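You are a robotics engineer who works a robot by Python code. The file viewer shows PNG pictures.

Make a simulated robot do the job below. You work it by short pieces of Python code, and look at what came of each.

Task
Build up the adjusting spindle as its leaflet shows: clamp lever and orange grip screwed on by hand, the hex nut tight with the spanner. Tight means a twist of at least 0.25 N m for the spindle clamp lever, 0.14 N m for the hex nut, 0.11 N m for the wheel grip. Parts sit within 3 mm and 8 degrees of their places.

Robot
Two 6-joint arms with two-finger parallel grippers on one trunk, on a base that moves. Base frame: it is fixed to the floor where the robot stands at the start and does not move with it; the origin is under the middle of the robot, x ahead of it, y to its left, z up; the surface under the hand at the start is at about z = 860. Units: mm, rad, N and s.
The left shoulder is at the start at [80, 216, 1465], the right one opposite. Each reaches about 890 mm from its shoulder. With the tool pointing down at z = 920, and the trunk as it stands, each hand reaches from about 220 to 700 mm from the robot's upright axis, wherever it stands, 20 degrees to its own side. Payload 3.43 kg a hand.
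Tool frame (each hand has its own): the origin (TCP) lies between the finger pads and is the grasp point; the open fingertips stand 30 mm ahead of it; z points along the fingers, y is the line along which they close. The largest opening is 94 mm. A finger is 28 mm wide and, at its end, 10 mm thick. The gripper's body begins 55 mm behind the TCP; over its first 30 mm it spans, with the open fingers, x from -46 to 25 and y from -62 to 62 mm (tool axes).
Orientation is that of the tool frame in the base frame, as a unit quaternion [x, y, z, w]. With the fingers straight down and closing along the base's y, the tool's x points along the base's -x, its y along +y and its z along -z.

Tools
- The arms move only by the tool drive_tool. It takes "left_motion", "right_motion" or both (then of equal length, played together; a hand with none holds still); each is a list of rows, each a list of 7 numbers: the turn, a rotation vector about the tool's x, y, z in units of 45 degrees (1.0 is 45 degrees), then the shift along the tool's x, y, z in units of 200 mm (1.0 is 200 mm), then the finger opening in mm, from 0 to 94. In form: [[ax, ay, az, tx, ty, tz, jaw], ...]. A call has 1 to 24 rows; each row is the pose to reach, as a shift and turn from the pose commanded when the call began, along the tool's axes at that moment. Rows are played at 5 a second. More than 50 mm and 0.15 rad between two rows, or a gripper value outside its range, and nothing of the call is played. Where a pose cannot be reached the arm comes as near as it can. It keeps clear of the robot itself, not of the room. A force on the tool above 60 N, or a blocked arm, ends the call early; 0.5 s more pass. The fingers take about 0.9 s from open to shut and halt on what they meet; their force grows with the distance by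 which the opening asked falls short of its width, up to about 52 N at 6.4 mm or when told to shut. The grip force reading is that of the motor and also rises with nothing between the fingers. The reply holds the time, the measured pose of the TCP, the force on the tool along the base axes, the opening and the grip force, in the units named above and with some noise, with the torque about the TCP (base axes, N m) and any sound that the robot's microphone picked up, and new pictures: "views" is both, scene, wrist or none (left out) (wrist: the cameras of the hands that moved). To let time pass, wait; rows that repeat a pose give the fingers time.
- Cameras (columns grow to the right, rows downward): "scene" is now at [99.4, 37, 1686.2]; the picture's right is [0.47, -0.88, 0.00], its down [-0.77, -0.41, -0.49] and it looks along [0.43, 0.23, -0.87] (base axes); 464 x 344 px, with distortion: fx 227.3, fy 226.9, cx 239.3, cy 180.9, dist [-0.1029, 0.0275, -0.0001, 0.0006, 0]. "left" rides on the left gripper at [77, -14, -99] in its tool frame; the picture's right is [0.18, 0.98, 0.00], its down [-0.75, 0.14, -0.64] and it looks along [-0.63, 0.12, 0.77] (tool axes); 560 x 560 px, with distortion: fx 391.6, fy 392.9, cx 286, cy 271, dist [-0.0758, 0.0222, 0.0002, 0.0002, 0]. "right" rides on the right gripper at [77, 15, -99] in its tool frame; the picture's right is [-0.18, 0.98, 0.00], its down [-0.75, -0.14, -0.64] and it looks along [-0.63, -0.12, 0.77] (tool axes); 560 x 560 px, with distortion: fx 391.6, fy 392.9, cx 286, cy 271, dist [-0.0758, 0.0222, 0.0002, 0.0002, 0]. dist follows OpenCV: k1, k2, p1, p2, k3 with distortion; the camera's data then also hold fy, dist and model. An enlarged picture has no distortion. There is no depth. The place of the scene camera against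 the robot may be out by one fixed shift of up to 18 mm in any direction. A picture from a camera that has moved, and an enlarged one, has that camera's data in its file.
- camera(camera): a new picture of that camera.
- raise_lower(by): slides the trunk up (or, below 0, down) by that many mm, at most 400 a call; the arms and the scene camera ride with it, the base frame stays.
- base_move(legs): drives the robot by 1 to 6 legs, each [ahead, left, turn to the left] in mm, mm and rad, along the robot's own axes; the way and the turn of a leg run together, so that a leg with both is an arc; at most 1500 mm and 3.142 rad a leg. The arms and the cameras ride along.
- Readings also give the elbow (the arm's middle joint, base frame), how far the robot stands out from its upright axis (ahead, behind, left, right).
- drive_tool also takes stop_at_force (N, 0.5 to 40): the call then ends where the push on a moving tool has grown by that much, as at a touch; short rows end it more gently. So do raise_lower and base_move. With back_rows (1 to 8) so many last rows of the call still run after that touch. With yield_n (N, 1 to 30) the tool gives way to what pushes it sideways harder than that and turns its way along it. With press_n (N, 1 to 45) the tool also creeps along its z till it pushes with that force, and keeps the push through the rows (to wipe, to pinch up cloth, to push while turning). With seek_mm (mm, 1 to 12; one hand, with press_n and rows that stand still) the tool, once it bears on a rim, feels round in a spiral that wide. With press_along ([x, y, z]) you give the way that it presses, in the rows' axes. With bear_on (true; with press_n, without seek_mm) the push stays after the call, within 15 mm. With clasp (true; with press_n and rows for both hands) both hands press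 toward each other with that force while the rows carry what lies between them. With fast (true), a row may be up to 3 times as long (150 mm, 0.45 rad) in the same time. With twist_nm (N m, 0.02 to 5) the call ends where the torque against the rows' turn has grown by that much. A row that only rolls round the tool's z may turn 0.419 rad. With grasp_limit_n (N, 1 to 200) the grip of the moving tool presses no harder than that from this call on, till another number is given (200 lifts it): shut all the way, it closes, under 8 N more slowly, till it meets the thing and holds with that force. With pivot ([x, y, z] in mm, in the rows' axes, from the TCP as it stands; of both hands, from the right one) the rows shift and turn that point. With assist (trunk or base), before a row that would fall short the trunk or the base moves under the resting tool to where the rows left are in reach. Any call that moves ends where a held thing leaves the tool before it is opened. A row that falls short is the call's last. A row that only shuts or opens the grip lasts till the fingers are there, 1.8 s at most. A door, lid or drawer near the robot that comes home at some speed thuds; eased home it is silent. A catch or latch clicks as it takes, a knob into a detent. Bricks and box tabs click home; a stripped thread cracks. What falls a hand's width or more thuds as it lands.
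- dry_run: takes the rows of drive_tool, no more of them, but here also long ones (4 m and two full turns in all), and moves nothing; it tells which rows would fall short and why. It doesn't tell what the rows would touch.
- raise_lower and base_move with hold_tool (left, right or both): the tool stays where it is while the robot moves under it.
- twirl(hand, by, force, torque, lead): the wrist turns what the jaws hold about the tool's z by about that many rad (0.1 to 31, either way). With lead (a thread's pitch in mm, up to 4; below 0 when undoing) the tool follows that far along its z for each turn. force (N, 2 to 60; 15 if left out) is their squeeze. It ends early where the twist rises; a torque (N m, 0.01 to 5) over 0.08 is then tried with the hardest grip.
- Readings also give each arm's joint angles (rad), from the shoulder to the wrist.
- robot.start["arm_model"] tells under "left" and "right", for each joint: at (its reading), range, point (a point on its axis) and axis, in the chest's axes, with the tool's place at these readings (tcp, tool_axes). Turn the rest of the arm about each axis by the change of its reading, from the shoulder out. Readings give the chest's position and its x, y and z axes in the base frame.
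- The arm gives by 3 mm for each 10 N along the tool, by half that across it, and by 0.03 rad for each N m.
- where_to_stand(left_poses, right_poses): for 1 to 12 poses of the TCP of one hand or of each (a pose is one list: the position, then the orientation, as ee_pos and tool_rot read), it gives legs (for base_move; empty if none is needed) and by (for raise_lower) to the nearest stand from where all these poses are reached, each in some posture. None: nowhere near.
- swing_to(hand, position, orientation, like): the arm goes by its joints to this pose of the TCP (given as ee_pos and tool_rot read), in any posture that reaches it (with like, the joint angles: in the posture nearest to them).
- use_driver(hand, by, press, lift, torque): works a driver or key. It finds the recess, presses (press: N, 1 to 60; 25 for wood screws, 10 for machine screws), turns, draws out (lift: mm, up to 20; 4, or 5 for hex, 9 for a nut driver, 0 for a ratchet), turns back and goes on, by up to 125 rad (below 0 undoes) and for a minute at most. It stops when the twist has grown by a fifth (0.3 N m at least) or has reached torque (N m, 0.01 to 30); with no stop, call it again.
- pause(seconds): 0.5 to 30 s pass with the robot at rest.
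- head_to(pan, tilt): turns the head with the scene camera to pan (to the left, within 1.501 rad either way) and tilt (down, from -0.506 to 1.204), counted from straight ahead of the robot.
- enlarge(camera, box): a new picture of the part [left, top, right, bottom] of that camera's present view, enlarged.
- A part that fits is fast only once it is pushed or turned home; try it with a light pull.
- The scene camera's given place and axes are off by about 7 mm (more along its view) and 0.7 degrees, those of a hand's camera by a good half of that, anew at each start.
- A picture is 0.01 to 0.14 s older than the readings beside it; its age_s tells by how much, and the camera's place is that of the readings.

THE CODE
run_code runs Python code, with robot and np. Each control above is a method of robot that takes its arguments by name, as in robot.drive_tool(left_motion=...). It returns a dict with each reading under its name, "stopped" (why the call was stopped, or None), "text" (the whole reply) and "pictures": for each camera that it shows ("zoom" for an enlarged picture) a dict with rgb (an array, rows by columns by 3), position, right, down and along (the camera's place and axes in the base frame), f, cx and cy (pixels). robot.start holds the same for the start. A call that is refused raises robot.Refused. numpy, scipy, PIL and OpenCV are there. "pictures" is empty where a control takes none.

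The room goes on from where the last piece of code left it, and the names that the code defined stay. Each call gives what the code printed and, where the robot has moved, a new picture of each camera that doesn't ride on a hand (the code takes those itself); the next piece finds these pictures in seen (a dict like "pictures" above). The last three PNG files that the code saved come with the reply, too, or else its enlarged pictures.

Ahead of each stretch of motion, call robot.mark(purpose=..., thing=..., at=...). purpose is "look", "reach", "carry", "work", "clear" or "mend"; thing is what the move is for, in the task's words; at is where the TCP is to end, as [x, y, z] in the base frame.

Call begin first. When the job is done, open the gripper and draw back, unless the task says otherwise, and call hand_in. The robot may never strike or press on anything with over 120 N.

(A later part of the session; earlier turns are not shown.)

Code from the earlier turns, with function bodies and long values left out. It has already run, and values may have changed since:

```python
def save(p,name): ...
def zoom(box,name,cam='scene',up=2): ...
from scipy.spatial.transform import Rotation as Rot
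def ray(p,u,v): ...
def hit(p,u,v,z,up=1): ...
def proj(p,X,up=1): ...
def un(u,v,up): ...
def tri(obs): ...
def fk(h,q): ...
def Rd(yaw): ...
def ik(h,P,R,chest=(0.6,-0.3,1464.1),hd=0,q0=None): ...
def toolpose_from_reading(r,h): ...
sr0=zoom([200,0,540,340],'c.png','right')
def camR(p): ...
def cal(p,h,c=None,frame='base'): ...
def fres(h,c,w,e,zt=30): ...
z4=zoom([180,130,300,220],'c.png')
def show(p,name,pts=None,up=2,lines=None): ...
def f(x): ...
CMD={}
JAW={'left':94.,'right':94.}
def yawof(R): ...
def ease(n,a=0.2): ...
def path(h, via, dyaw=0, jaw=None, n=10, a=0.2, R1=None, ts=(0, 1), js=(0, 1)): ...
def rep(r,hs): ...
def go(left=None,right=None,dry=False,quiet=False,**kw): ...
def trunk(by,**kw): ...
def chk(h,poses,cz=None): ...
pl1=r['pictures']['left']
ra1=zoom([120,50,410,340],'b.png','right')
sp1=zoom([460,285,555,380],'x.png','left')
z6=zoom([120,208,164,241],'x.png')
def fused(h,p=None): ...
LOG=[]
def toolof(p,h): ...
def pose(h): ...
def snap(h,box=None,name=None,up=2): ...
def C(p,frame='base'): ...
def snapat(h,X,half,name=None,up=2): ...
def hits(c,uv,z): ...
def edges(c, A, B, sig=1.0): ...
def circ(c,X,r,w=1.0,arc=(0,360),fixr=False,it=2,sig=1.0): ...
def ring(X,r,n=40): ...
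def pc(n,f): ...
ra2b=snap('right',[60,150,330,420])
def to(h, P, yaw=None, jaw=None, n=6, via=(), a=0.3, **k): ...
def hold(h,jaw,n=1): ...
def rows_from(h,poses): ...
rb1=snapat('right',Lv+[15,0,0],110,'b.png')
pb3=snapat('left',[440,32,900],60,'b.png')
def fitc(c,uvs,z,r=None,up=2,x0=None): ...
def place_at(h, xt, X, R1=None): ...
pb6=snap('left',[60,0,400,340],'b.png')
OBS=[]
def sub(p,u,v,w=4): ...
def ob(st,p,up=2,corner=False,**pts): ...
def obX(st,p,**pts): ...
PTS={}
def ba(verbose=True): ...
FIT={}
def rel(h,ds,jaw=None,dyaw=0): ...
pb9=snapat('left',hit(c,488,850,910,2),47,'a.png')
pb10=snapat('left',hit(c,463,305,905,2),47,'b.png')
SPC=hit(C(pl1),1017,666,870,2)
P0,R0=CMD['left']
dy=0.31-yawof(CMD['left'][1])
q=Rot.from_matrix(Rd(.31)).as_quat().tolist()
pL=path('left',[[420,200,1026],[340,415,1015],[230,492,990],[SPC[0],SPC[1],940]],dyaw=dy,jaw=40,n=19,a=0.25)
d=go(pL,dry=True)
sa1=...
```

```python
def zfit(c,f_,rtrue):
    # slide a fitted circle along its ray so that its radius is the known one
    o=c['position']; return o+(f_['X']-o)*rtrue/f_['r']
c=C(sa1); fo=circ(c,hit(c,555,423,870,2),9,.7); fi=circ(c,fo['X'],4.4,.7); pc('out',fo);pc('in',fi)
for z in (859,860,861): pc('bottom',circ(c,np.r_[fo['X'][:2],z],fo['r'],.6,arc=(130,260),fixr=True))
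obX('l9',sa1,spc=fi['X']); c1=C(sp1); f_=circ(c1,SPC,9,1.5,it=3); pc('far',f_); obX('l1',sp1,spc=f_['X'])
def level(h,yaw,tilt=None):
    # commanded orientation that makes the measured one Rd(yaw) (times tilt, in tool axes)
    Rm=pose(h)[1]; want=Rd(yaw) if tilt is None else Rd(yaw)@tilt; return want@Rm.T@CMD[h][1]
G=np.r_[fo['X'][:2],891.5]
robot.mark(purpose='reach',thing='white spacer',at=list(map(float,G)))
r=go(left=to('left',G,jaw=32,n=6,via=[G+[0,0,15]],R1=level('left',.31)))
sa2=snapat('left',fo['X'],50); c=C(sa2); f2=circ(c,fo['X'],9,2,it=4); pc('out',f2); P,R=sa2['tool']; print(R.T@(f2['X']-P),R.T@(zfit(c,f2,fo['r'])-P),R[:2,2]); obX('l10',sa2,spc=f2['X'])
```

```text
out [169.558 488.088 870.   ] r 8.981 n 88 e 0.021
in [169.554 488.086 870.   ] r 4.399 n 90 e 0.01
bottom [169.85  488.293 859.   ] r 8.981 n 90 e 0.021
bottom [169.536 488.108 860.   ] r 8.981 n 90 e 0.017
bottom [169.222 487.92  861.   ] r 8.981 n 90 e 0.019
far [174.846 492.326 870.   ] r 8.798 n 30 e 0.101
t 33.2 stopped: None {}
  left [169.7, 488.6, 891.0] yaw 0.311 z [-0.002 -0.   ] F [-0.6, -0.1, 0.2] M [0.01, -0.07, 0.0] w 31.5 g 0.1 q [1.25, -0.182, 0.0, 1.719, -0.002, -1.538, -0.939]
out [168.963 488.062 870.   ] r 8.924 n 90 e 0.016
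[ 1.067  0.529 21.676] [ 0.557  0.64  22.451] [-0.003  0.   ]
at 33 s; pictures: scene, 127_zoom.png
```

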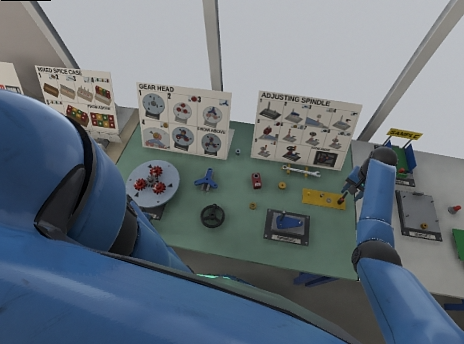

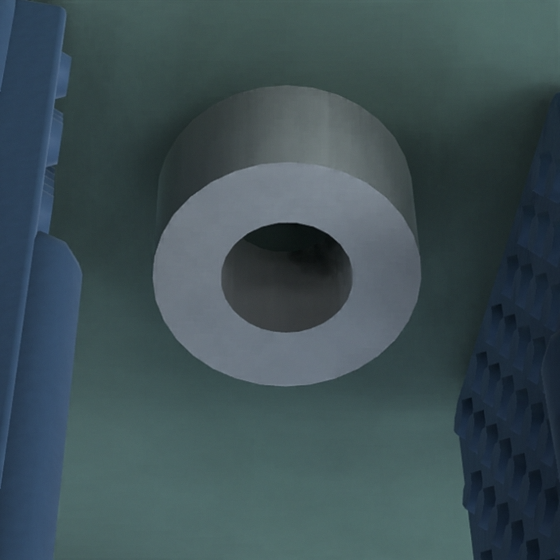

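```python
r=go(left=hold('left',0,1),grasp_limit_n=20)
sa3=snapat('left',fo['X'],50,'a.png'); c=C(sa3); f3=circ(c,f2['X'],4.4,1.5,it=4); pc('in',f3); P,R=sa3['tool']; print(R.T@(zfit(c,f3,fi['r'])-P),R[:2,2])
show(sp1,'b.png',np.r_[ring(fo['X'],9),ring(fo['X'],4.4)] if False else None); show(C(sp1),'b.png',np.r_[ring(fo['X'],9),ring(fo['X'],4.4)])
for h in ('left','right'):
    D=np.array([[Rs[0].T@(Ps[1]-Ps[0]),Rs[0].T@(Ps[2]-Ps[0])] for hh,Ps,Rs in LOG if hh==h]); D=np.unique(D.round(3),axis=0); print(h,len(D),D.mean(0),D.std(0))
    D=np.array([[Rot.from_matrix(Rs[0].T@Rs[1]).as_rotvec(),Rot.from_matrix(Rs[0].T@Rs[2]).as_rotvec()] for hh,Ps,Rs in LOG if hh==h])*1e3; D=np.unique(D.round(3),axis=0); print(h,len(D),D.mean(0),D.std(0))
```

```text
t 34.4 stopped: None {'left_mean force': [0.46, 0.04, 0.35], 'right_mean force': [0.04, 0.16, -0.07]}
  left [170.2, 487.4, 891.5] yaw 0.311 z [0.002 0.002] F [0.9, -0.6, 0.1] M [-0.02, 0.01, -0.04] w 16.7 g 19.1 q [1.253, -0.185, 0.0, 1.723, 0.002, -1.534, -0.942]
in [169.491 487.39  870.   ] r 4.388 n 90 e 0.02
[ 0.878 -0.053 22.491] [0.002 0.003]
left 12 [[ 0.591 -0.902 -0.103]
 [-0.203 -0.277 -0.236]] [[0.93  1.06  0.991]
 [0.88  1.109 0.621]]
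left 12 [[ 0.514  1.282 -0.448]
 [ 0.868  0.506 -0.535]] [[2.146 1.353 1.056]
 [1.332 1.414 0.971]]
right 3 [[-0.419  1.007 -0.227]
 [-0.548  0.594 -0.546]] [[0.508 0.451 0.542]
 [0.74  0.533 0.379]]
right 3 [[-0.755  0.126 -0.678]
 [ 0.374  0.087  0.024]] [[0.704 1.437 0.611]
 [0.17  0.417 0.131]]
at 34 s; pictures: scene, a.png, b.png
```

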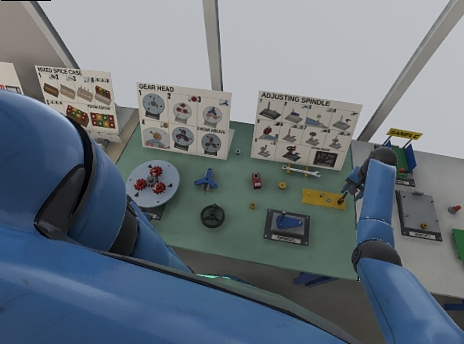

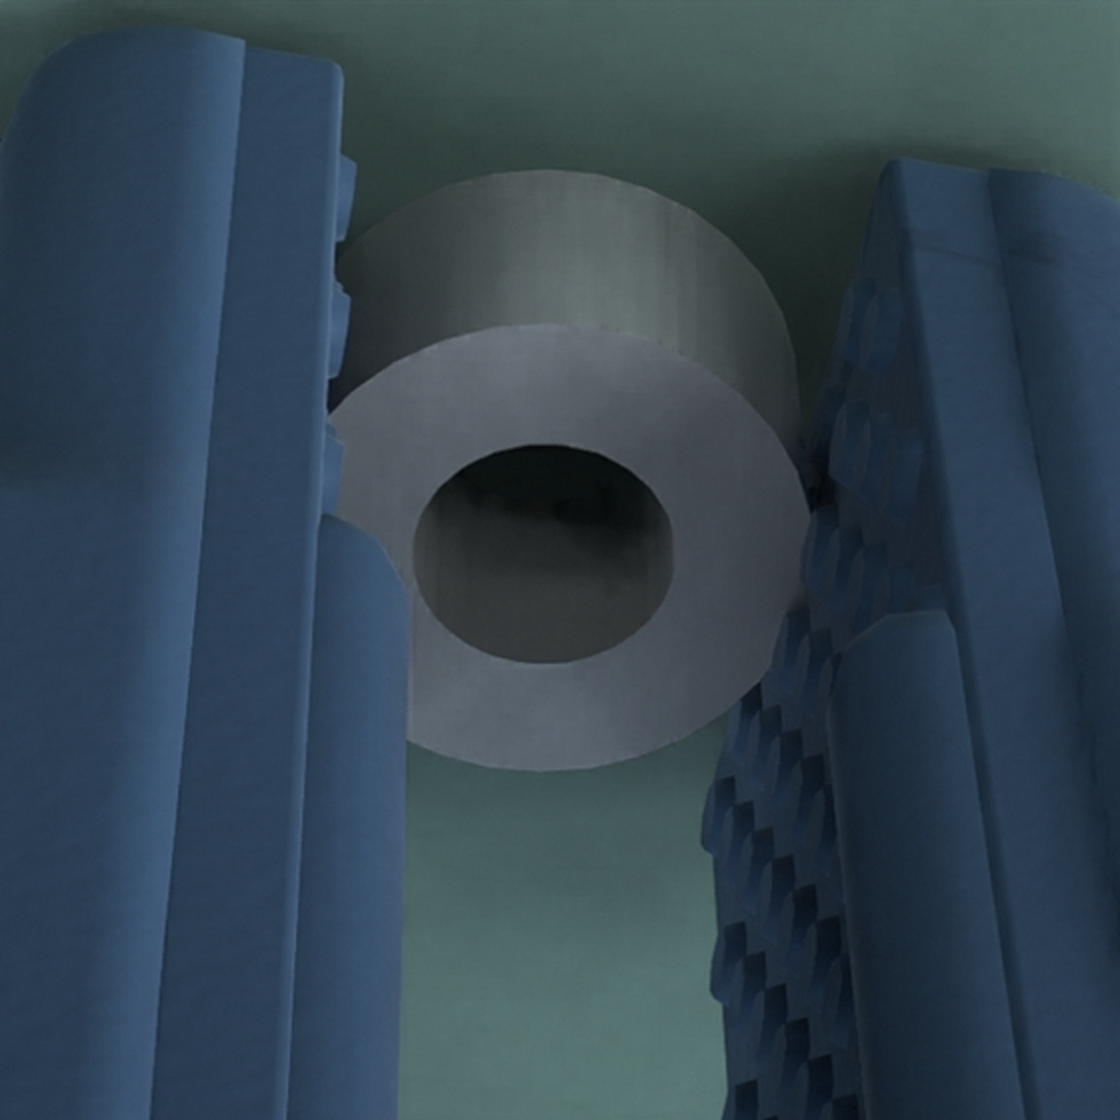

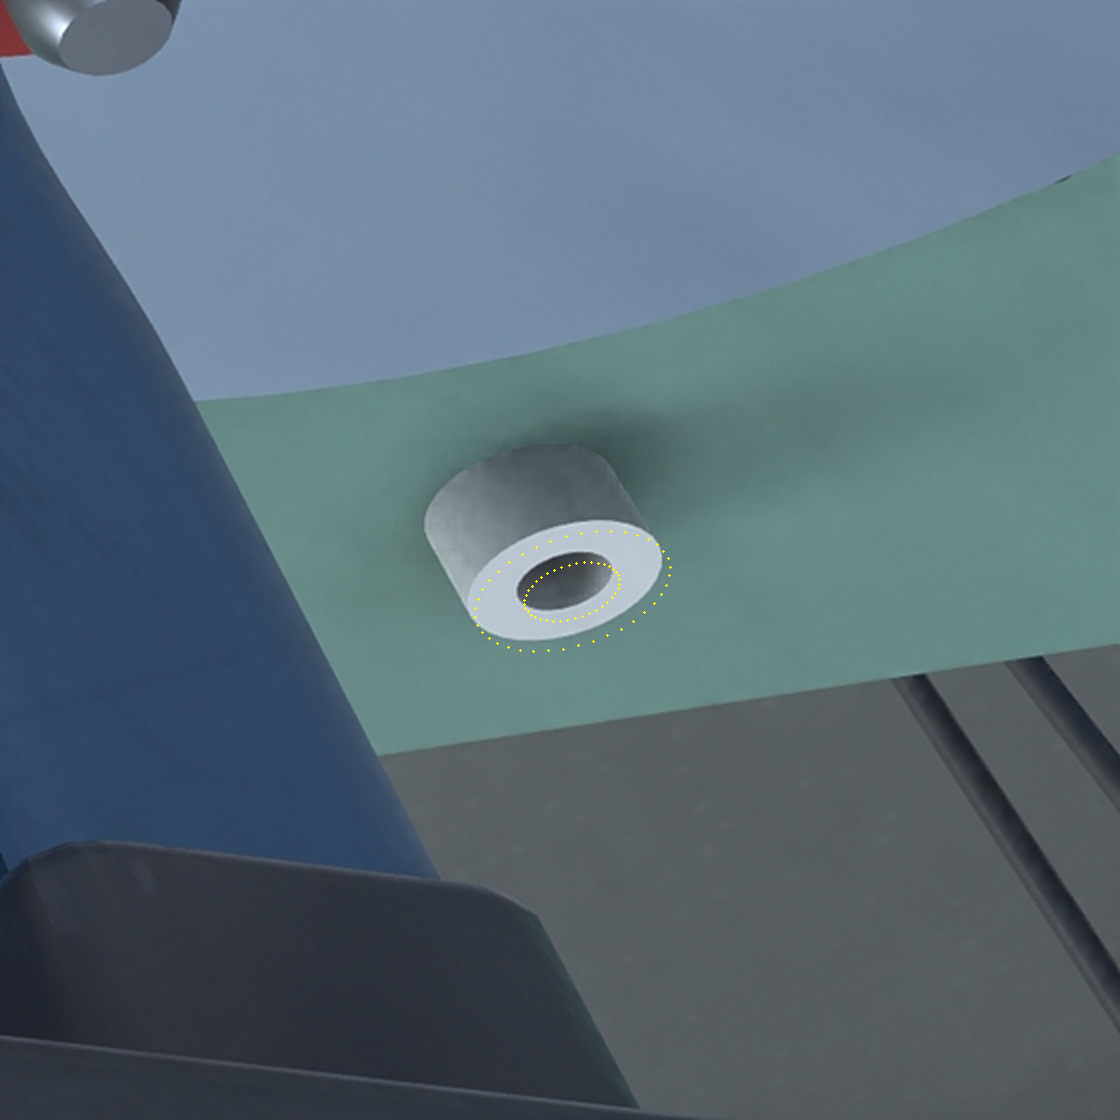

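```python
OBS[:]=[o for o in OBS if not(o[0]=='l1' and o[1]=='spc')]; ob('l1',sp1,spc=(565,581)); ba(['stud','top','spc','h0'])
c=C(sa3); f3=circ(c,f3['X'],4.4,1.2,it=3); P,R=sa3['tool']; XT=R.T@(zfit(c,f3,4.4)-P); print(XT)
robot.mark(purpose='carry',thing='white spacer',at=[466,-38,928])
yw=-0.8; T=PTS['stud']+[0,0,32]-Rd(yw)@XT; off=CMD['left'][0]-pose('left')[0]
pL=path('left',[[178,492,955],[240,488,1000],[342,412,1020],[430,200,1033],[463,20,1033],[T[0],T[1]+4,1012],T],dyaw=yw-yawof(CMD['left'][1]),n=24,a=0.2,ts=(.1,.85)); chk('left',pL); d=go(pL,dry=True)
if 'every row' in d['text']:
    r=go(pL); sb0=snap('left',[40,0,420,380],'a.png'); sb1=snapat('left',PTS['stud']+[0,0,12],60,'b.png')
```

```text
cost 76.24827127466412 101
[ 4.141 -2.73  -0.485 -4.539  0.92  -1.964 -8.008 -4.296  5.879  3.693 -0.017  2.382 13.651  0.523] 
 [0.63  0.278 0.759 1.723 2.141 1.069 0.571 0.45  0.725 2.656 2.412 1.533 0.092 0.279]
[]
h0 [441.304 739.568 866.977] [0.53  0.278 0.943]
spc [169.634 488.373 869.109] [0.381 0.328 0.641]
stud [466.295 -37.648 916.997] [0.39  0.416 0.789]
top [444.832  33.061 987.399] [0.395 0.467 0.794]
[ 0.909 -0.071 22.436]
left max err 0.0 min margin 0.028 q end [-0.584  0.302  0.     1.395 -0.003 -1.698 -0.216]
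every row is in reach
t 39.7 stopped: None {}
  left [466.6, -39.4, 971.0] yaw -0.807 z [0.005 0.007] F [0.4, 0.4, -0.7] M [-0.01, 0.0, -0.02] w 16.7 g 19.4 q [-0.586, 0.3, 0.0, 1.401, -0.009, -1.7, -0.222]
at 40 s; pictures: scene, a.png, b.png
```

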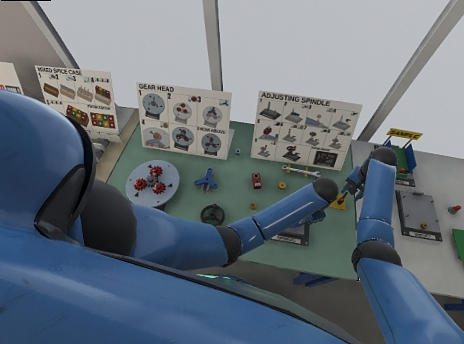

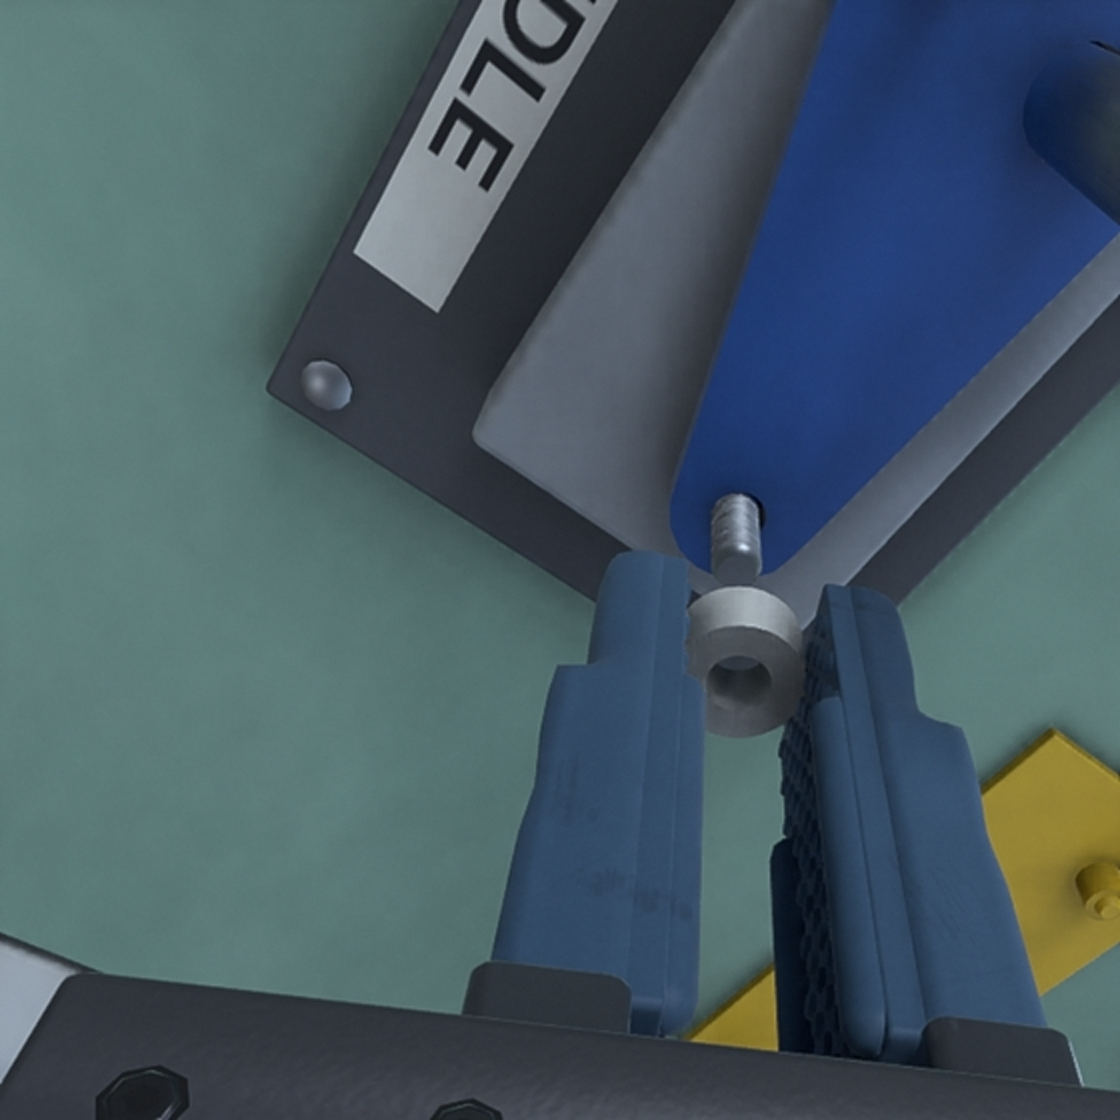

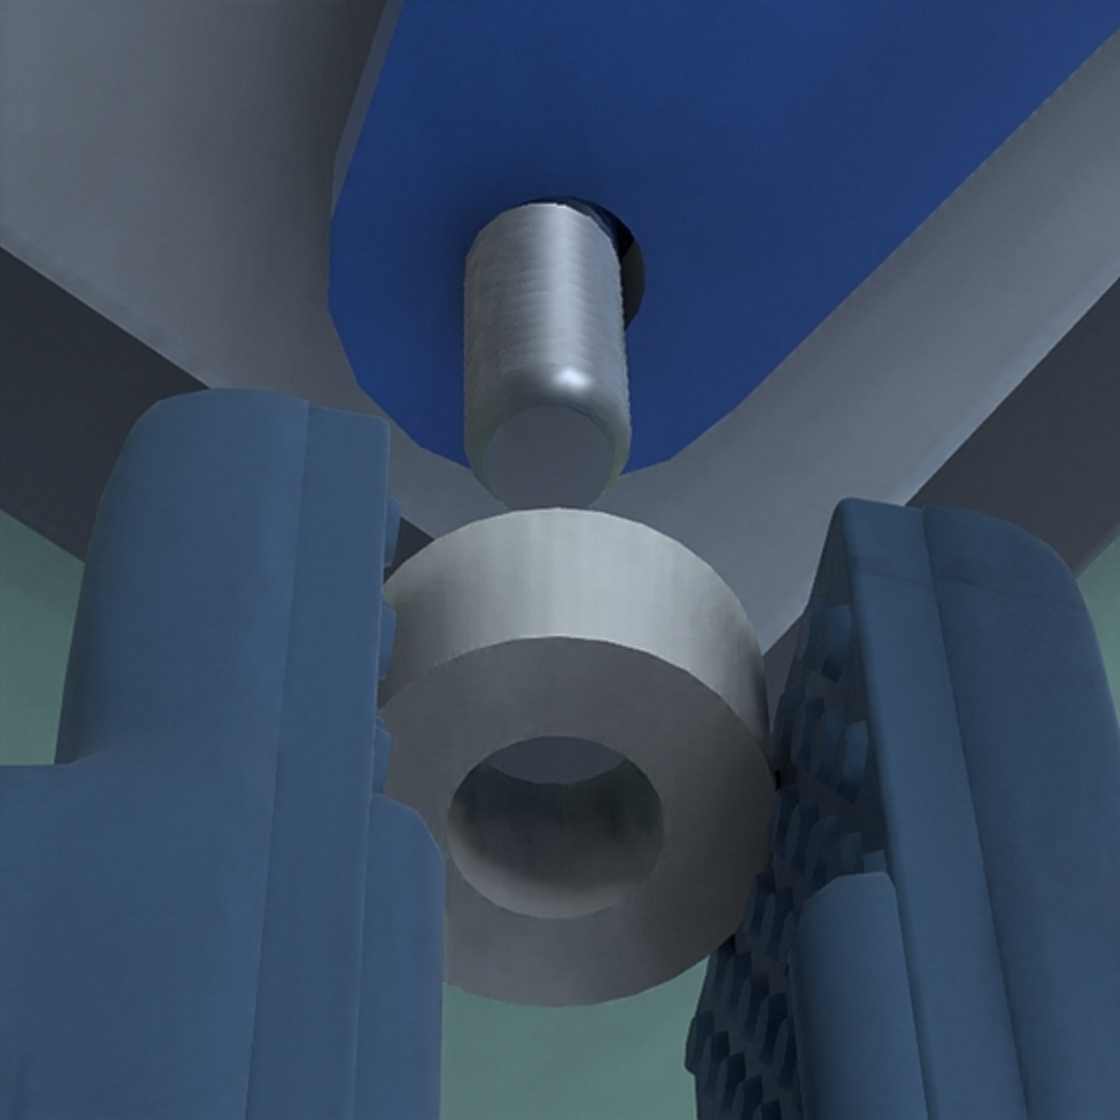

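```python
ob('l11',sb0,corner=True,l3=(353,252),l4=(439,313)); ob('l11',sb0,bnr=(327,385),k1=(1052,730),peg=(1107,906)); ob('l11',sb1,stud=(548,463))
ba(['stud','top'])
P,R=FIT['l11']; sb1['tool']=(P,R); c=C(sb1); f_=circ(c,P+R@XT,4.4,.6); pc('in',f_); print(R.T@(zfit(c,f_,4.4)-P))
B=P+R@(XT+[0,0,10]); e=PTS['stud']-B; print('bottom',B,'err',e,'tilt',R[:2,2])
def nudge(h,xt,ds,R1=None,jaw=None):
    # rows that shift the tool point xt by ds (base axes) from its commanded place, with orientation R1
    P0,R0=CMD[h]; R1=R0 if R1 is None else R1; return [(P0+R0@xt+np.array(d,float)-R1@xt,R1,JAW[h] if jaw is None else jaw) for d in ds]
if np.linalg.norm(e[:2])<3:
    r=go(left=nudge('left',XT+[0,0,10],[(e[0],e[1],z) for z in [-4,-12,-18]+list(np.arange(-21,-48,-3))]),stop_at_force=4)
    sb2=snapat('left',PTS['stud']+[0,0,-5],60,'b.png'); print(sb2['tool'][0])
```

```text
cost 102.33557051471429 113
[ 4.667 -2.703 -0.84  -3.835 -0.792 -2.092 -7.656 -4.238  5.548  3.695 -1.058  2.723 13.707  0.685] 
 [0.568 0.27  0.721 1.617 1.932 1.044 0.542 0.439 0.683 2.559 2.369 1.501 0.086 0.262]
[]
stud [466.344 -37.831 917.404] [0.371 0.348 0.75 ]
top [444.569  33.395 988.085] [0.383 0.418 0.741]
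in [465.866 -37.796 948.899] r 4.422 n 83 e 0.031
[ 1.273 -0.146 21.826]
bottom [465.888 -37.707 938.899] err [  0.456  -0.124 -21.495] tilt [0.005 0.007]
t 42.9 stopped: stopped in row 12 (left hand): the force on the tool changed by as much as was asked; the commanded pose now lies on the row's line, as far along as the tool got {}
  left [467.3, -39.2, 930.0] yaw -0.807 z [0.005 0.007] F [-0.8, 0.9, 1.1] M [-0.02, 0.01, 0.0] w 16.7 g 19.4 q [-0.586, 0.311, 0.0, 1.255, -0.009, -1.566, -0.22]
[467.187 -38.861 930.379]
at 43 s; pictures: scene, b.png
```

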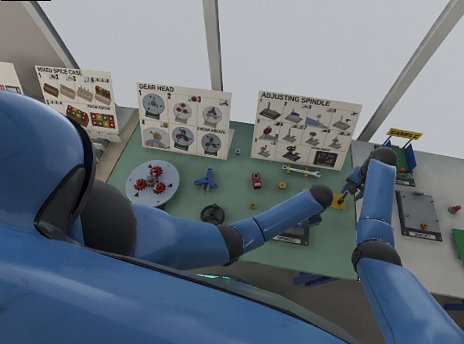

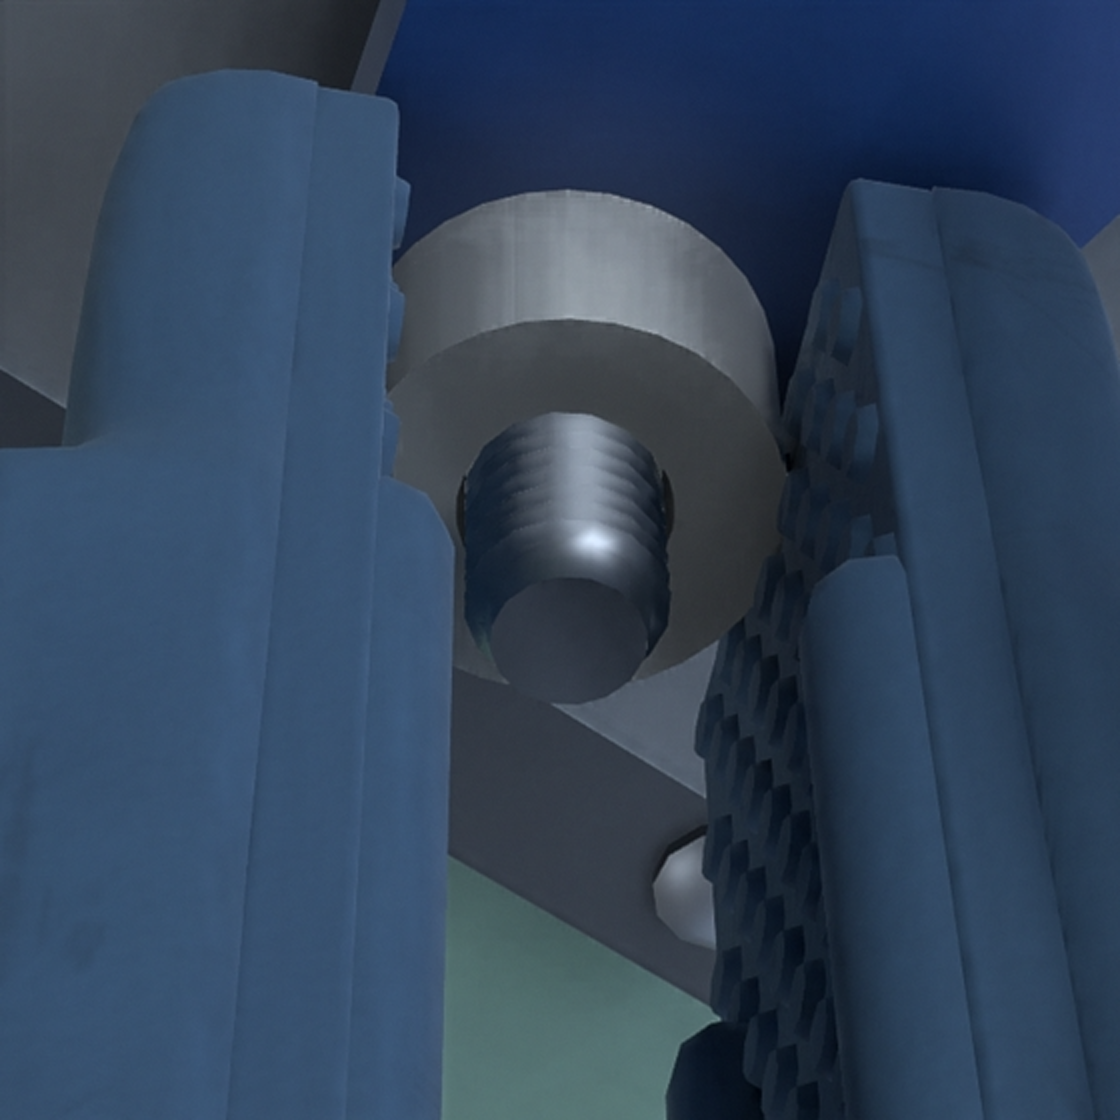

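```python
ob('r1',ra1,lend=(162,668)); ob('r3',rb1,lend=(568,826)); ba(['btn','lend','wash','nut','k1'])
c=C(dict(rb1,tool=FIT['r3'])); Lv=PTS['btn']
pc('btn',circ(c,Lv,5,.7))
for z in (895,897,899): pc('hubtop',circ(c,np.r_[Lv[:2],z],10.5,1,arc=(30,300)))
for z in (866,869,872): print(fitc(c,[(421,320),(440,288),(470,265),(505,258),(540,263),(570,284),(588,315)],z,x0=Lv))
print('arm',np.arctan2(*(PTS['lend']-Lv)[[1,0]]),np.linalg.norm((PTS['lend']-Lv)[:2]))
for z in (895,900,905): print([np.arctan2(*(hit(c,*uv,z,2)-Lv)[[1,0]]).round(3) for uv in ((530,545),(548,680),(568,826))])
c=C(z4); Cb=hit(c,593,315,893,2); Cp=hit(c,601,359,890,2); print(Cb,Cp,np.degrees(np.arctan2(*(Cb-Cp)[[1,0]])),[hit(c,*uv,890,2) for uv in ((559,297),(620,291),(634,389),(570,395))])
show(ra2b,'a.png')
for z in (915,910,905): chk('right',[(np.r_[Lv[:2],z],Rd(-.21),0)])
```

```text
cost 102.7346854785276 115
[ 4.65  -2.709 -0.8   -3.89  -0.838 -2.125 -7.678 -4.197  5.588  3.944 -1.056  2.848 13.703  0.672] 
 [0.568 0.27  0.718 1.614 1.931 1.043 0.541 0.434 0.681 2.526 2.368 1.487 0.086 0.261]
[]
btn [ 638.762 -158.413  902.661] [0.544 0.367 0.954]
k1 [569.848 -17.175 860.517] [0.433 0.295 0.73 ]
lend [ 682.017 -168.422  902.241] [1.037 0.495 1.612]
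nut [636.144 -80.82  877.994] [0.803 0.3   1.485]
wash [ 631.342 -116.945  866.659] [0.645 0.352 1.403]
btn [ 638.907 -158.509  902.661] r 4.492 n 79 e 0.05
hubtop [ 640.077 -158.815  895.   ] r 10.162 n 90 e 0.033
hubtop [ 639.315 -158.624  897.   ] r 10.063 n 90 e 0.033
hubtop [ 638.553 -158.428  899.   ] r 9.962 n 90 e 0.033
(array([ 640.897, -158.935,  866.   ]), 10.19, 0.045)
(array([ 639.887, -158.677,  869.   ]), 10.06, 0.044)
(array([ 638.877, -158.42 ,  872.   ]), 9.92, 0.044)
arm -0.22738950372084152 44.39812017781835
[np.float64(-0.224), np.float64(-0.228), np.float64(-0.228)]
[np.float64(-0.219), np.float64(-0.227), np.float64(-0.228)]
[np.float64(-0.212), np.float64(-0.225), np.float64(-0.227)]
[576.197 206.004 893.   ] [555.282 190.858 890.   ] 35.91144848931881 [array([579.561, 227.885, 890.   ]), array([598.689, 200.427, 890.   ]), array([547.036, 167.597, 890.   ]), array([527.874, 195.644, 890.   ])]
right max err 0.0 min margin 0.336 q end [-0.101  0.793  0.     0.371 -0.    -1.163  0.311]
right max err 0.4 min margin 0.182 q end [-0.101  0.858  0.     0.217 -0.    -1.071  0.311]
right max err 1.9 min margin 0.182 q end [-0.101  0.849  0.     0.217 -0.    -1.051  0.311]
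at 43 s; pictures: a.png
```

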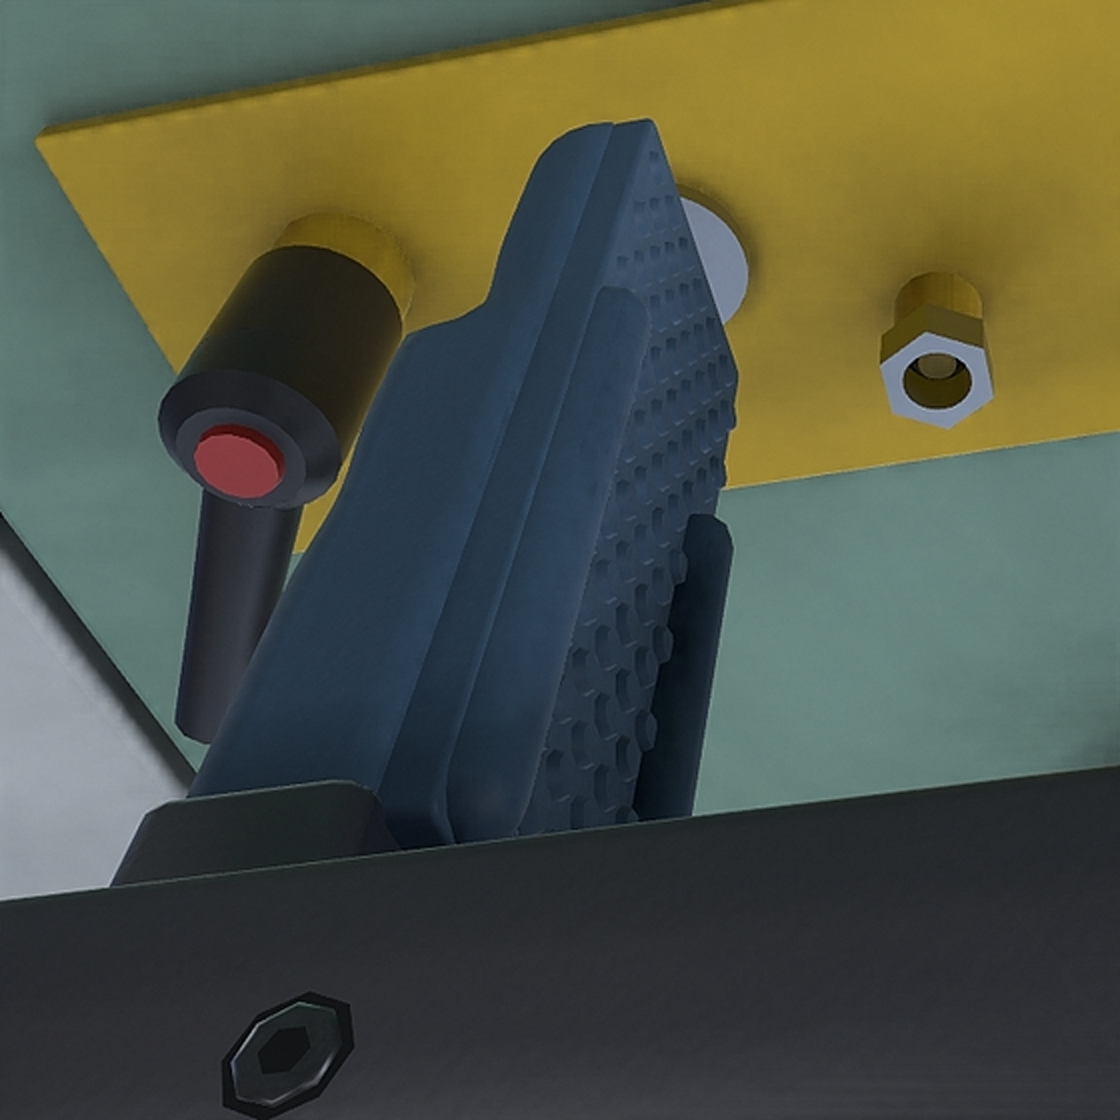

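```python
robot.mark(purpose='clear',thing='white spacer',at=[490,-30,1000])
r=go(left=hold('left',32,1),quiet=True)
yc=np.radians(35.5); Gc=np.r_[Cb[:2]-8*np.array([np.cos(yc),np.sin(yc)]),965]
P0=CMD['left'][0]
pL=path('left',[P0+[0,0,35],[495,-20,1005],[540,90,1010],Gc],dyaw=yc-yawof(CMD['left'][1]),jaw=54,n=16,a=0.25,ts=(.2,1),js=(.3,1))
G=np.r_[Lv[:2],915.5]
pR=to('right',G,-0.227,jaw=36,n=16,via=[G+[0,0,35]],ts=(0,.6),R1=level('right',-.227))
chk('left',pL);chk('right',pR); d=go(pL,pR,dry=True)
if 'every row' in d['text']:
    robot.mark(purpose='reach',thing='spindle clamp lever',at=list(map(float,G)))
    r=go(pL,pR); la1=snapat('right',Lv,90,'a.png'); ca1=snapat('left',Cb-[12,8,0],100,'b.png')
    c=C(la1); P,R=la1['tool']; f_=circ(c,Lv,4.5,1.5,it=4); pc('btn',f_); print(R.T@(f_['X']-P),R.T@(zfit(c,f_,4.49)-P),R[:2,2])
```

```text
left max err 0.0 min margin 0.208 q end [-0.033  0.387  0.     1.248 -0.006 -1.642  0.652]
right max err 0.0 min margin 0.353 q end [-0.106  0.785  0.     0.388 -0.004 -1.176  0.332]
every row is in reach
t 47.5 stopped: None {}
  left [567.4, 200.8, 963.4] yaw 0.622 z [-0.007  0.002] F [0.1, 0.9, -0.4] M [0.03, -0.04, 0.0] w 55.0 g 0.0 q [-0.03, 0.382, 0.0, 1.253, -0.002, -1.641, 0.651]
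  right [637.7, -159.5, 915.6] yaw -0.229 z [-0.    -0.002] F [0.2, 0.4, -0.1] M [0.01, -0.03, -0.02] w 35.0 g 0.1 q [-0.103, 0.792, 0.0, 0.374, -0.002, -1.168, 0.332]
btn [ 638.732 -157.456  902.661] r 4.502 n 90 e 0.037
[-0.275  0.627 12.489] [-0.091  0.653 12.207] [-0.001 -0.002]
at 47 s; pictures: scene, a.png, b.png
```

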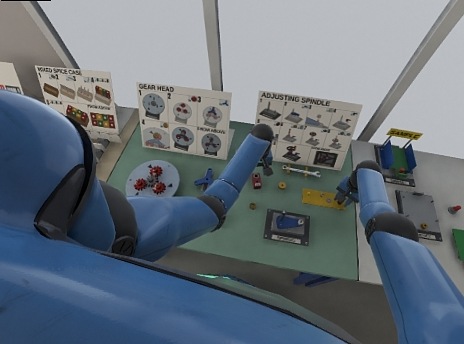

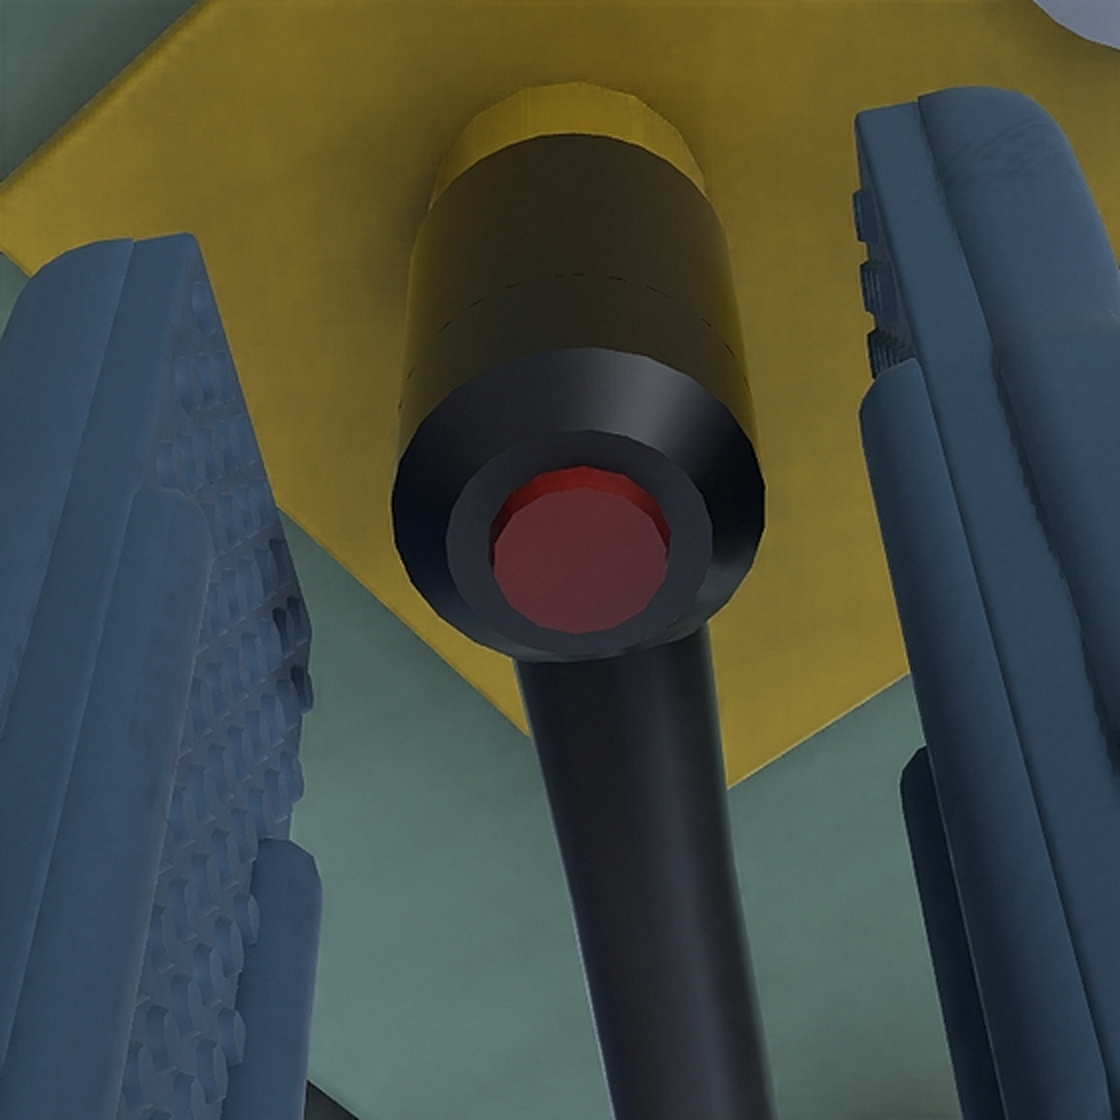

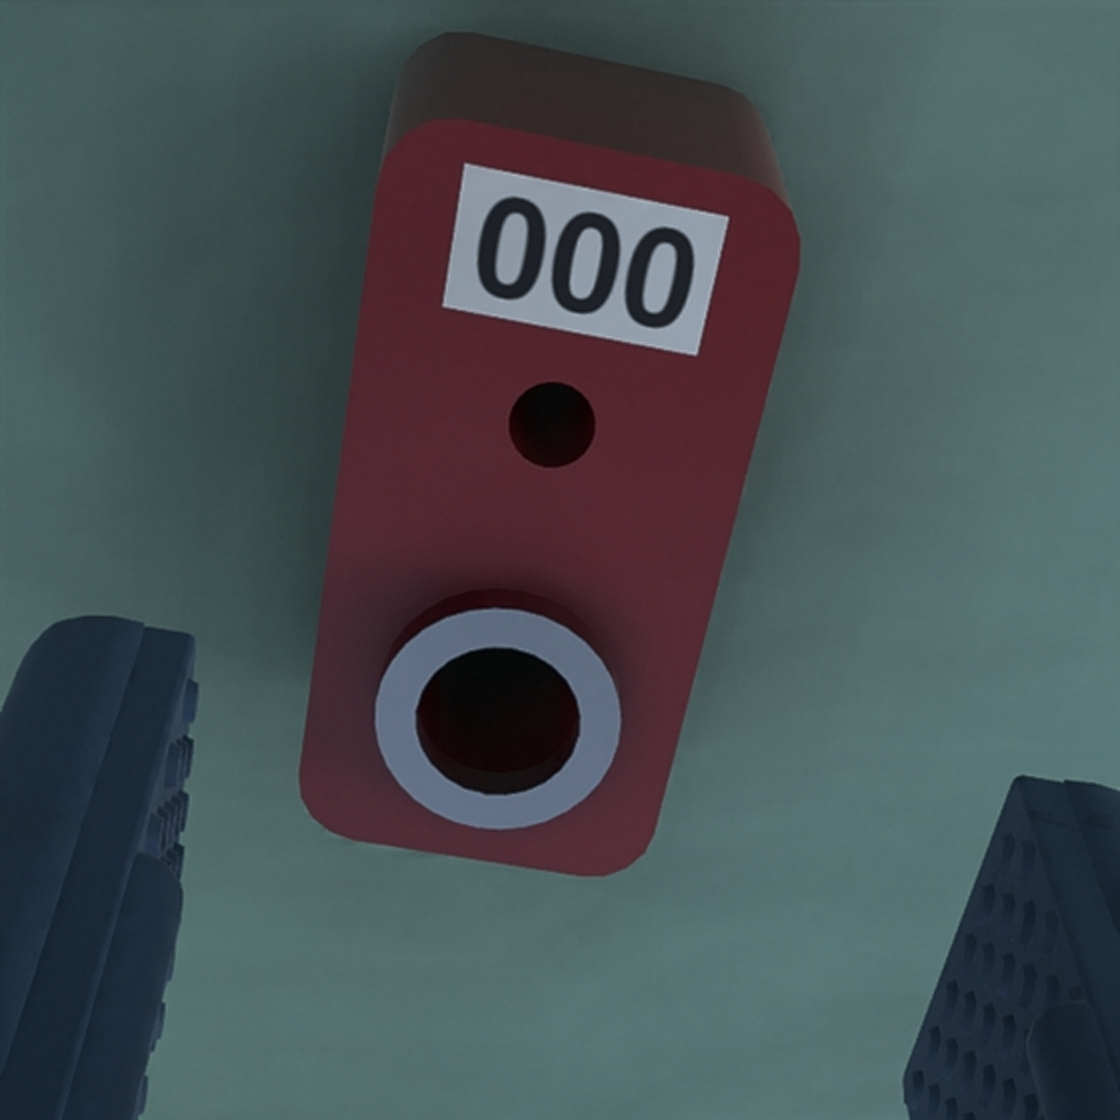

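```python
obX('r4',la1,btn=f_['X'])
r=go(right=hold('right',0,1),grasp_limit_n=35)
la2=snapat('right',Lv,90); c=C(la2); P,R=la2['tool']; f_=circ(c,Lv,4.5,1.5,it=4); LT=R.T@(zfit(c,f_,4.49)-P); print(LT,R[:2,2])
robot.mark(purpose='carry',thing='spindle clamp lever',at=[466,-38,961])
yw=3.3; T=np.r_[PTS['stud'][:2],986]; P0=CMD['right'][0]
pR=path('right',[P0+[0,0,20],P0+[-2,1,40],[590,-125,990],T],dyaw=yw-yawof(CMD['right'][1]),n=22,a=0.25,ts=(.15,1),R1=Rd(yw)); chk('right',pR); d=go(right=pR,dry=True)
if 'every row' in d['text'] and 16<r['right_width']<22:
    r=go(right=pR,fast=True); lb0=snap('right',[90,0,490,400],'a.png'); lb1=snapat('right',PTS['stud']+[0,0,25],85,'b.png')
```

```text
t 49.2 stopped: None {'left_mean force': [0.05, 0.12, 0.14], 'right_mean force': [0.11, -0.08, 0.22]}
  right [637.7, -159.1, 915.5] yaw -0.229 z [-0.002 -0.002] F [-0.4, 0.5, 0.1] M [0.02, -0.01, 0.02] w 19.3 g 29.9 q [-0.103, 0.799, 0.0, 0.361, -0.002, -1.162, 0.332]
[-0.587 -0.115 11.686] [-0.002 -0.002]
right max err 0.0 min margin 0.133 q end [-0.431  0.194  0.     1.591  0.    -1.785 -2.869]
every row is in reach
t 54.0 stopped: None {}
  right [468.2, -39.5, 985.9] yaw -2.987 z [-0.002  0.004] F [-0.2, 0.0, 0.3] M [0.0, 0.02, -0.01] w 19.1 g 29.8 q [-0.426, 0.195, 0.0, 1.593, 0.005, -1.789, -2.869]
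at 54 s; pictures: scene, a.png, b.png
```

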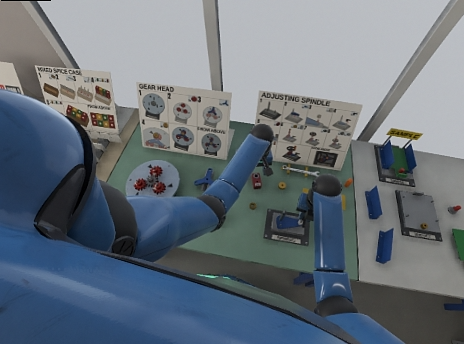

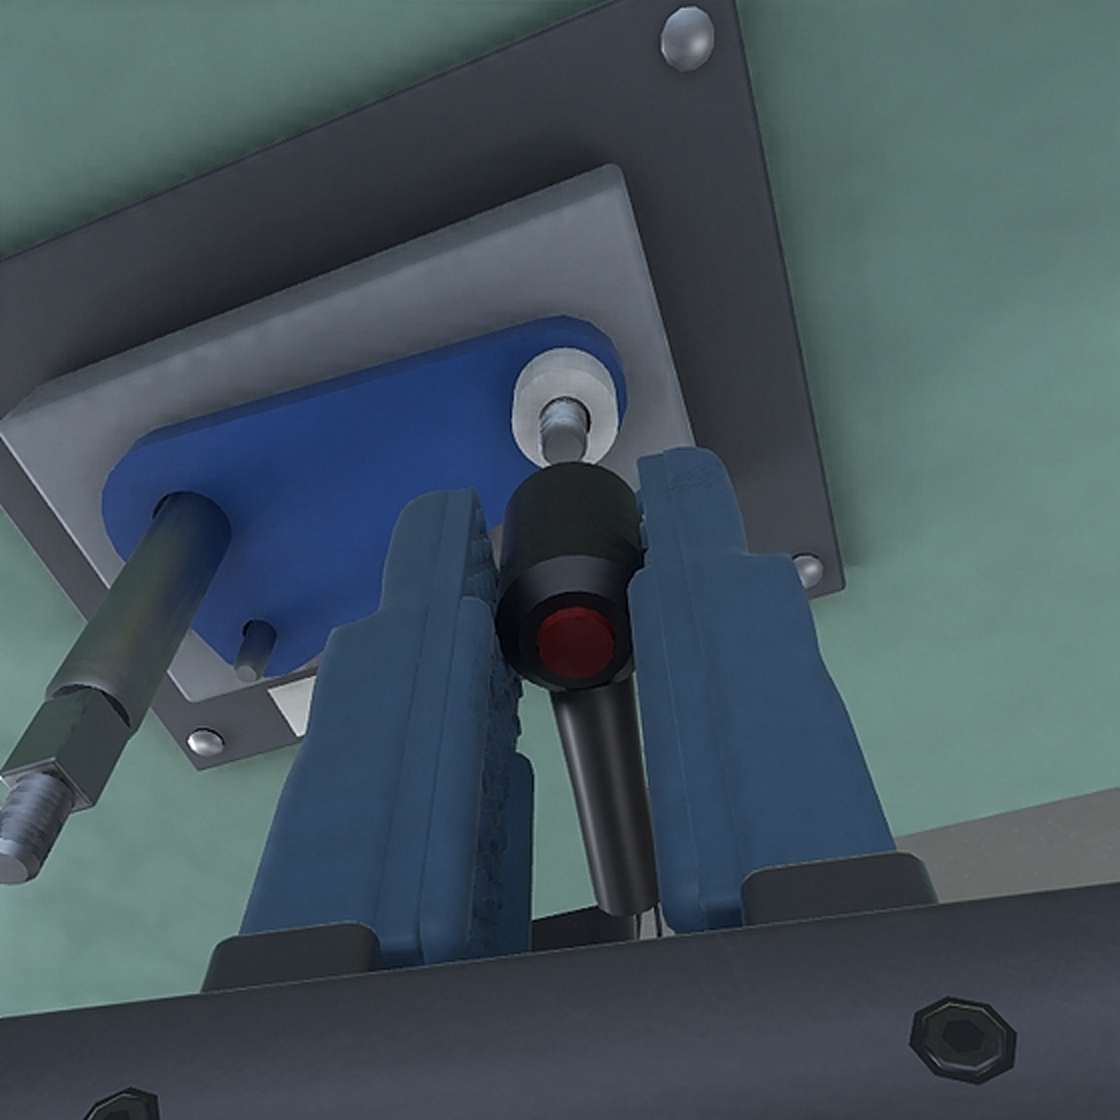

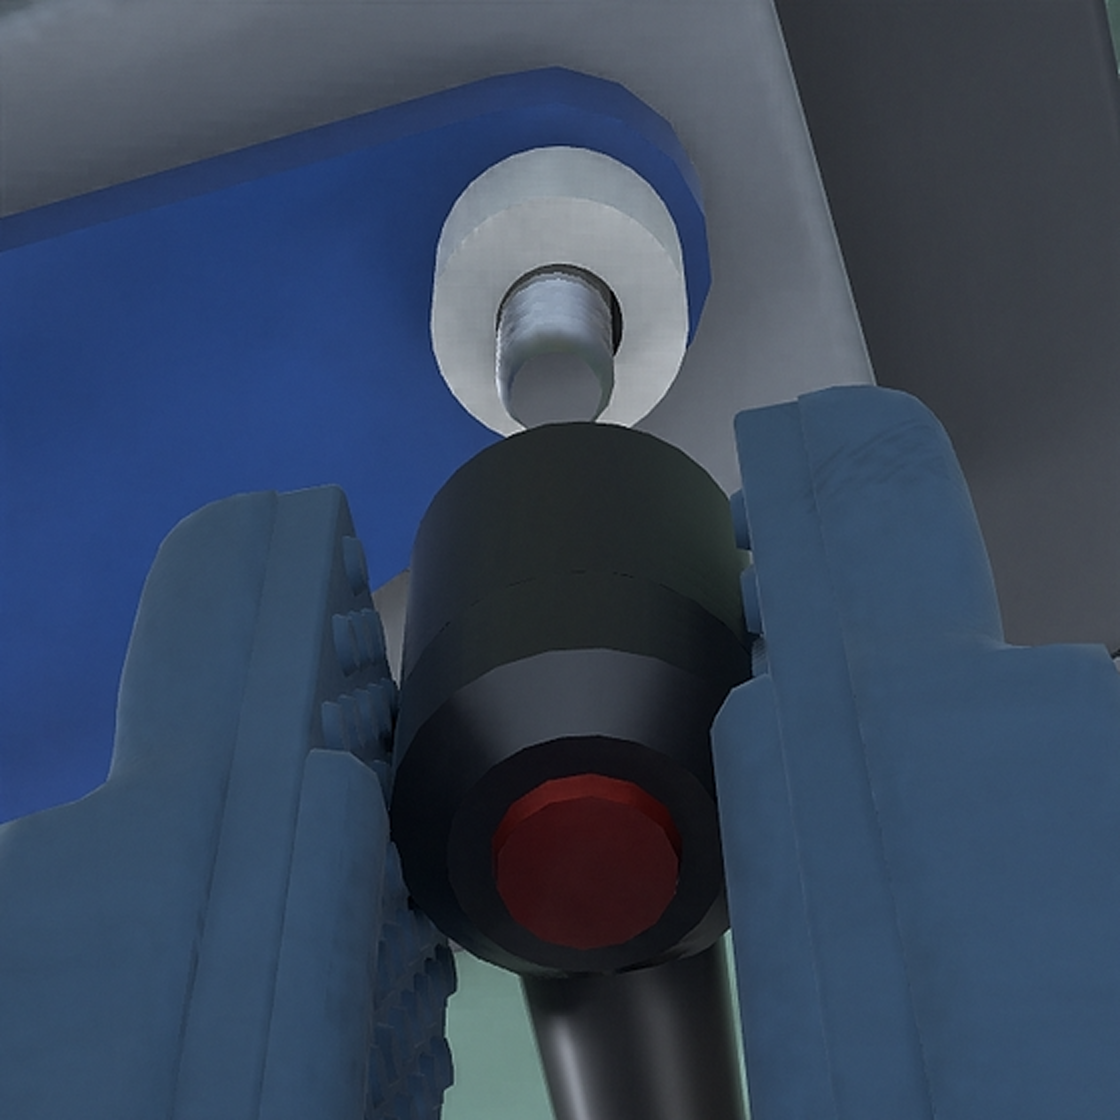

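```python
lb2=snapat('right',PTS['top'],50); c=C(lb2); f_=circ(c,hit(C(lb0),6,868,988,2),3,.6,it=3); pc('top',f_); obX('r5',lb2,top=f_['X'])
ob('r5',lb0,corner=True,l2=(267,690),l1=(298,736)); ob('r5',lb0,bfr=(688,39),bnl=(205,742),pin=(246,672)); ob('r0',sr0,bnl=(955,118)); ob('r5',lb1,stud=(555,394))
ba(['stud','top','pin','l3'])
P,R=FIT['r5']; lb1['tool']=(P,R); c=C(lb1); f_=circ(c,P+R@LT,4.5,.6); pc('btn',f_); LT=R.T@(zfit(c,f_,4.49)-P); print(LT)
f_=circ(c,P+R@(LT+[0,0,4.2]),10,.6,arc=(-70,130)); pc('hub',f_); print(R.T@(f_['X']-P))
f_=circ(c,P+R@(LT+[0,0,30.7]),10,.6,arc=(-50,70),fixr=True); pc('bottom',f_); print(R.T@(f_['X']-P))
f_=circ(c,np.r_[PTS['stud'][:2],908],9,.8); pc('spacer',f_); print(zfit(c,f_,8.981))
B=P+R@(LT+[0,0,30.7]); e=PTS['stud']-B; print('bottom',B,'err',e,'tilt',R[:2,2],P,CMD['right'][0])
```

```text
top [444.235  33.881 988.   ] r 2.983 n 81 e 0.036
cost 119.83056549210495 131
[ 4.758 -2.827 -0.676 -4.551 -1.852 -2.486 -7.471 -4.244  5.762  3.711 -2.917  2.693 13.709  0.658] 
 [0.392 0.198 0.489 1.156 1.719 0.818 0.374 0.227 0.442 1.27  1.735 0.943 0.062 0.173]
[]
l3 [401.263 -70.845 867.639] [0.269 0.275 0.544]
pin [419.637  26.087 910.872] [0.221 0.237 0.467]
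stud [466.434 -37.819 917.396] [0.193 0.201 0.402]
top [444.493  33.531 988.12 ] [0.239 0.277 0.414]
btn [466.458 -39.252 974.443] r 4.498 n 89 e 0.038
[-0.446 -0.092 11.499]
hub [466.788 -39.258 970.429] r 10.005 n 64 e 0.043
[-0.234 -0.038 15.699]
bottom [466.428 -39.174 943.93 ] r 10.0 n 90 e 0.022
[-0.506 -0.071 42.199]
spacer [467.247 -38.141 908.   ] r 8.956 n 69 e 0.05
[467.051 -38.138 907.522]
bottom [466.484 -39.144 943.93 ] err [ -0.049   1.325 -26.534] tilt [-0.003  0.004] [467.076 -39.316 986.127] [466.361 -37.849 986.   ]
at 54 s; pictures: 165_zoom.png
```

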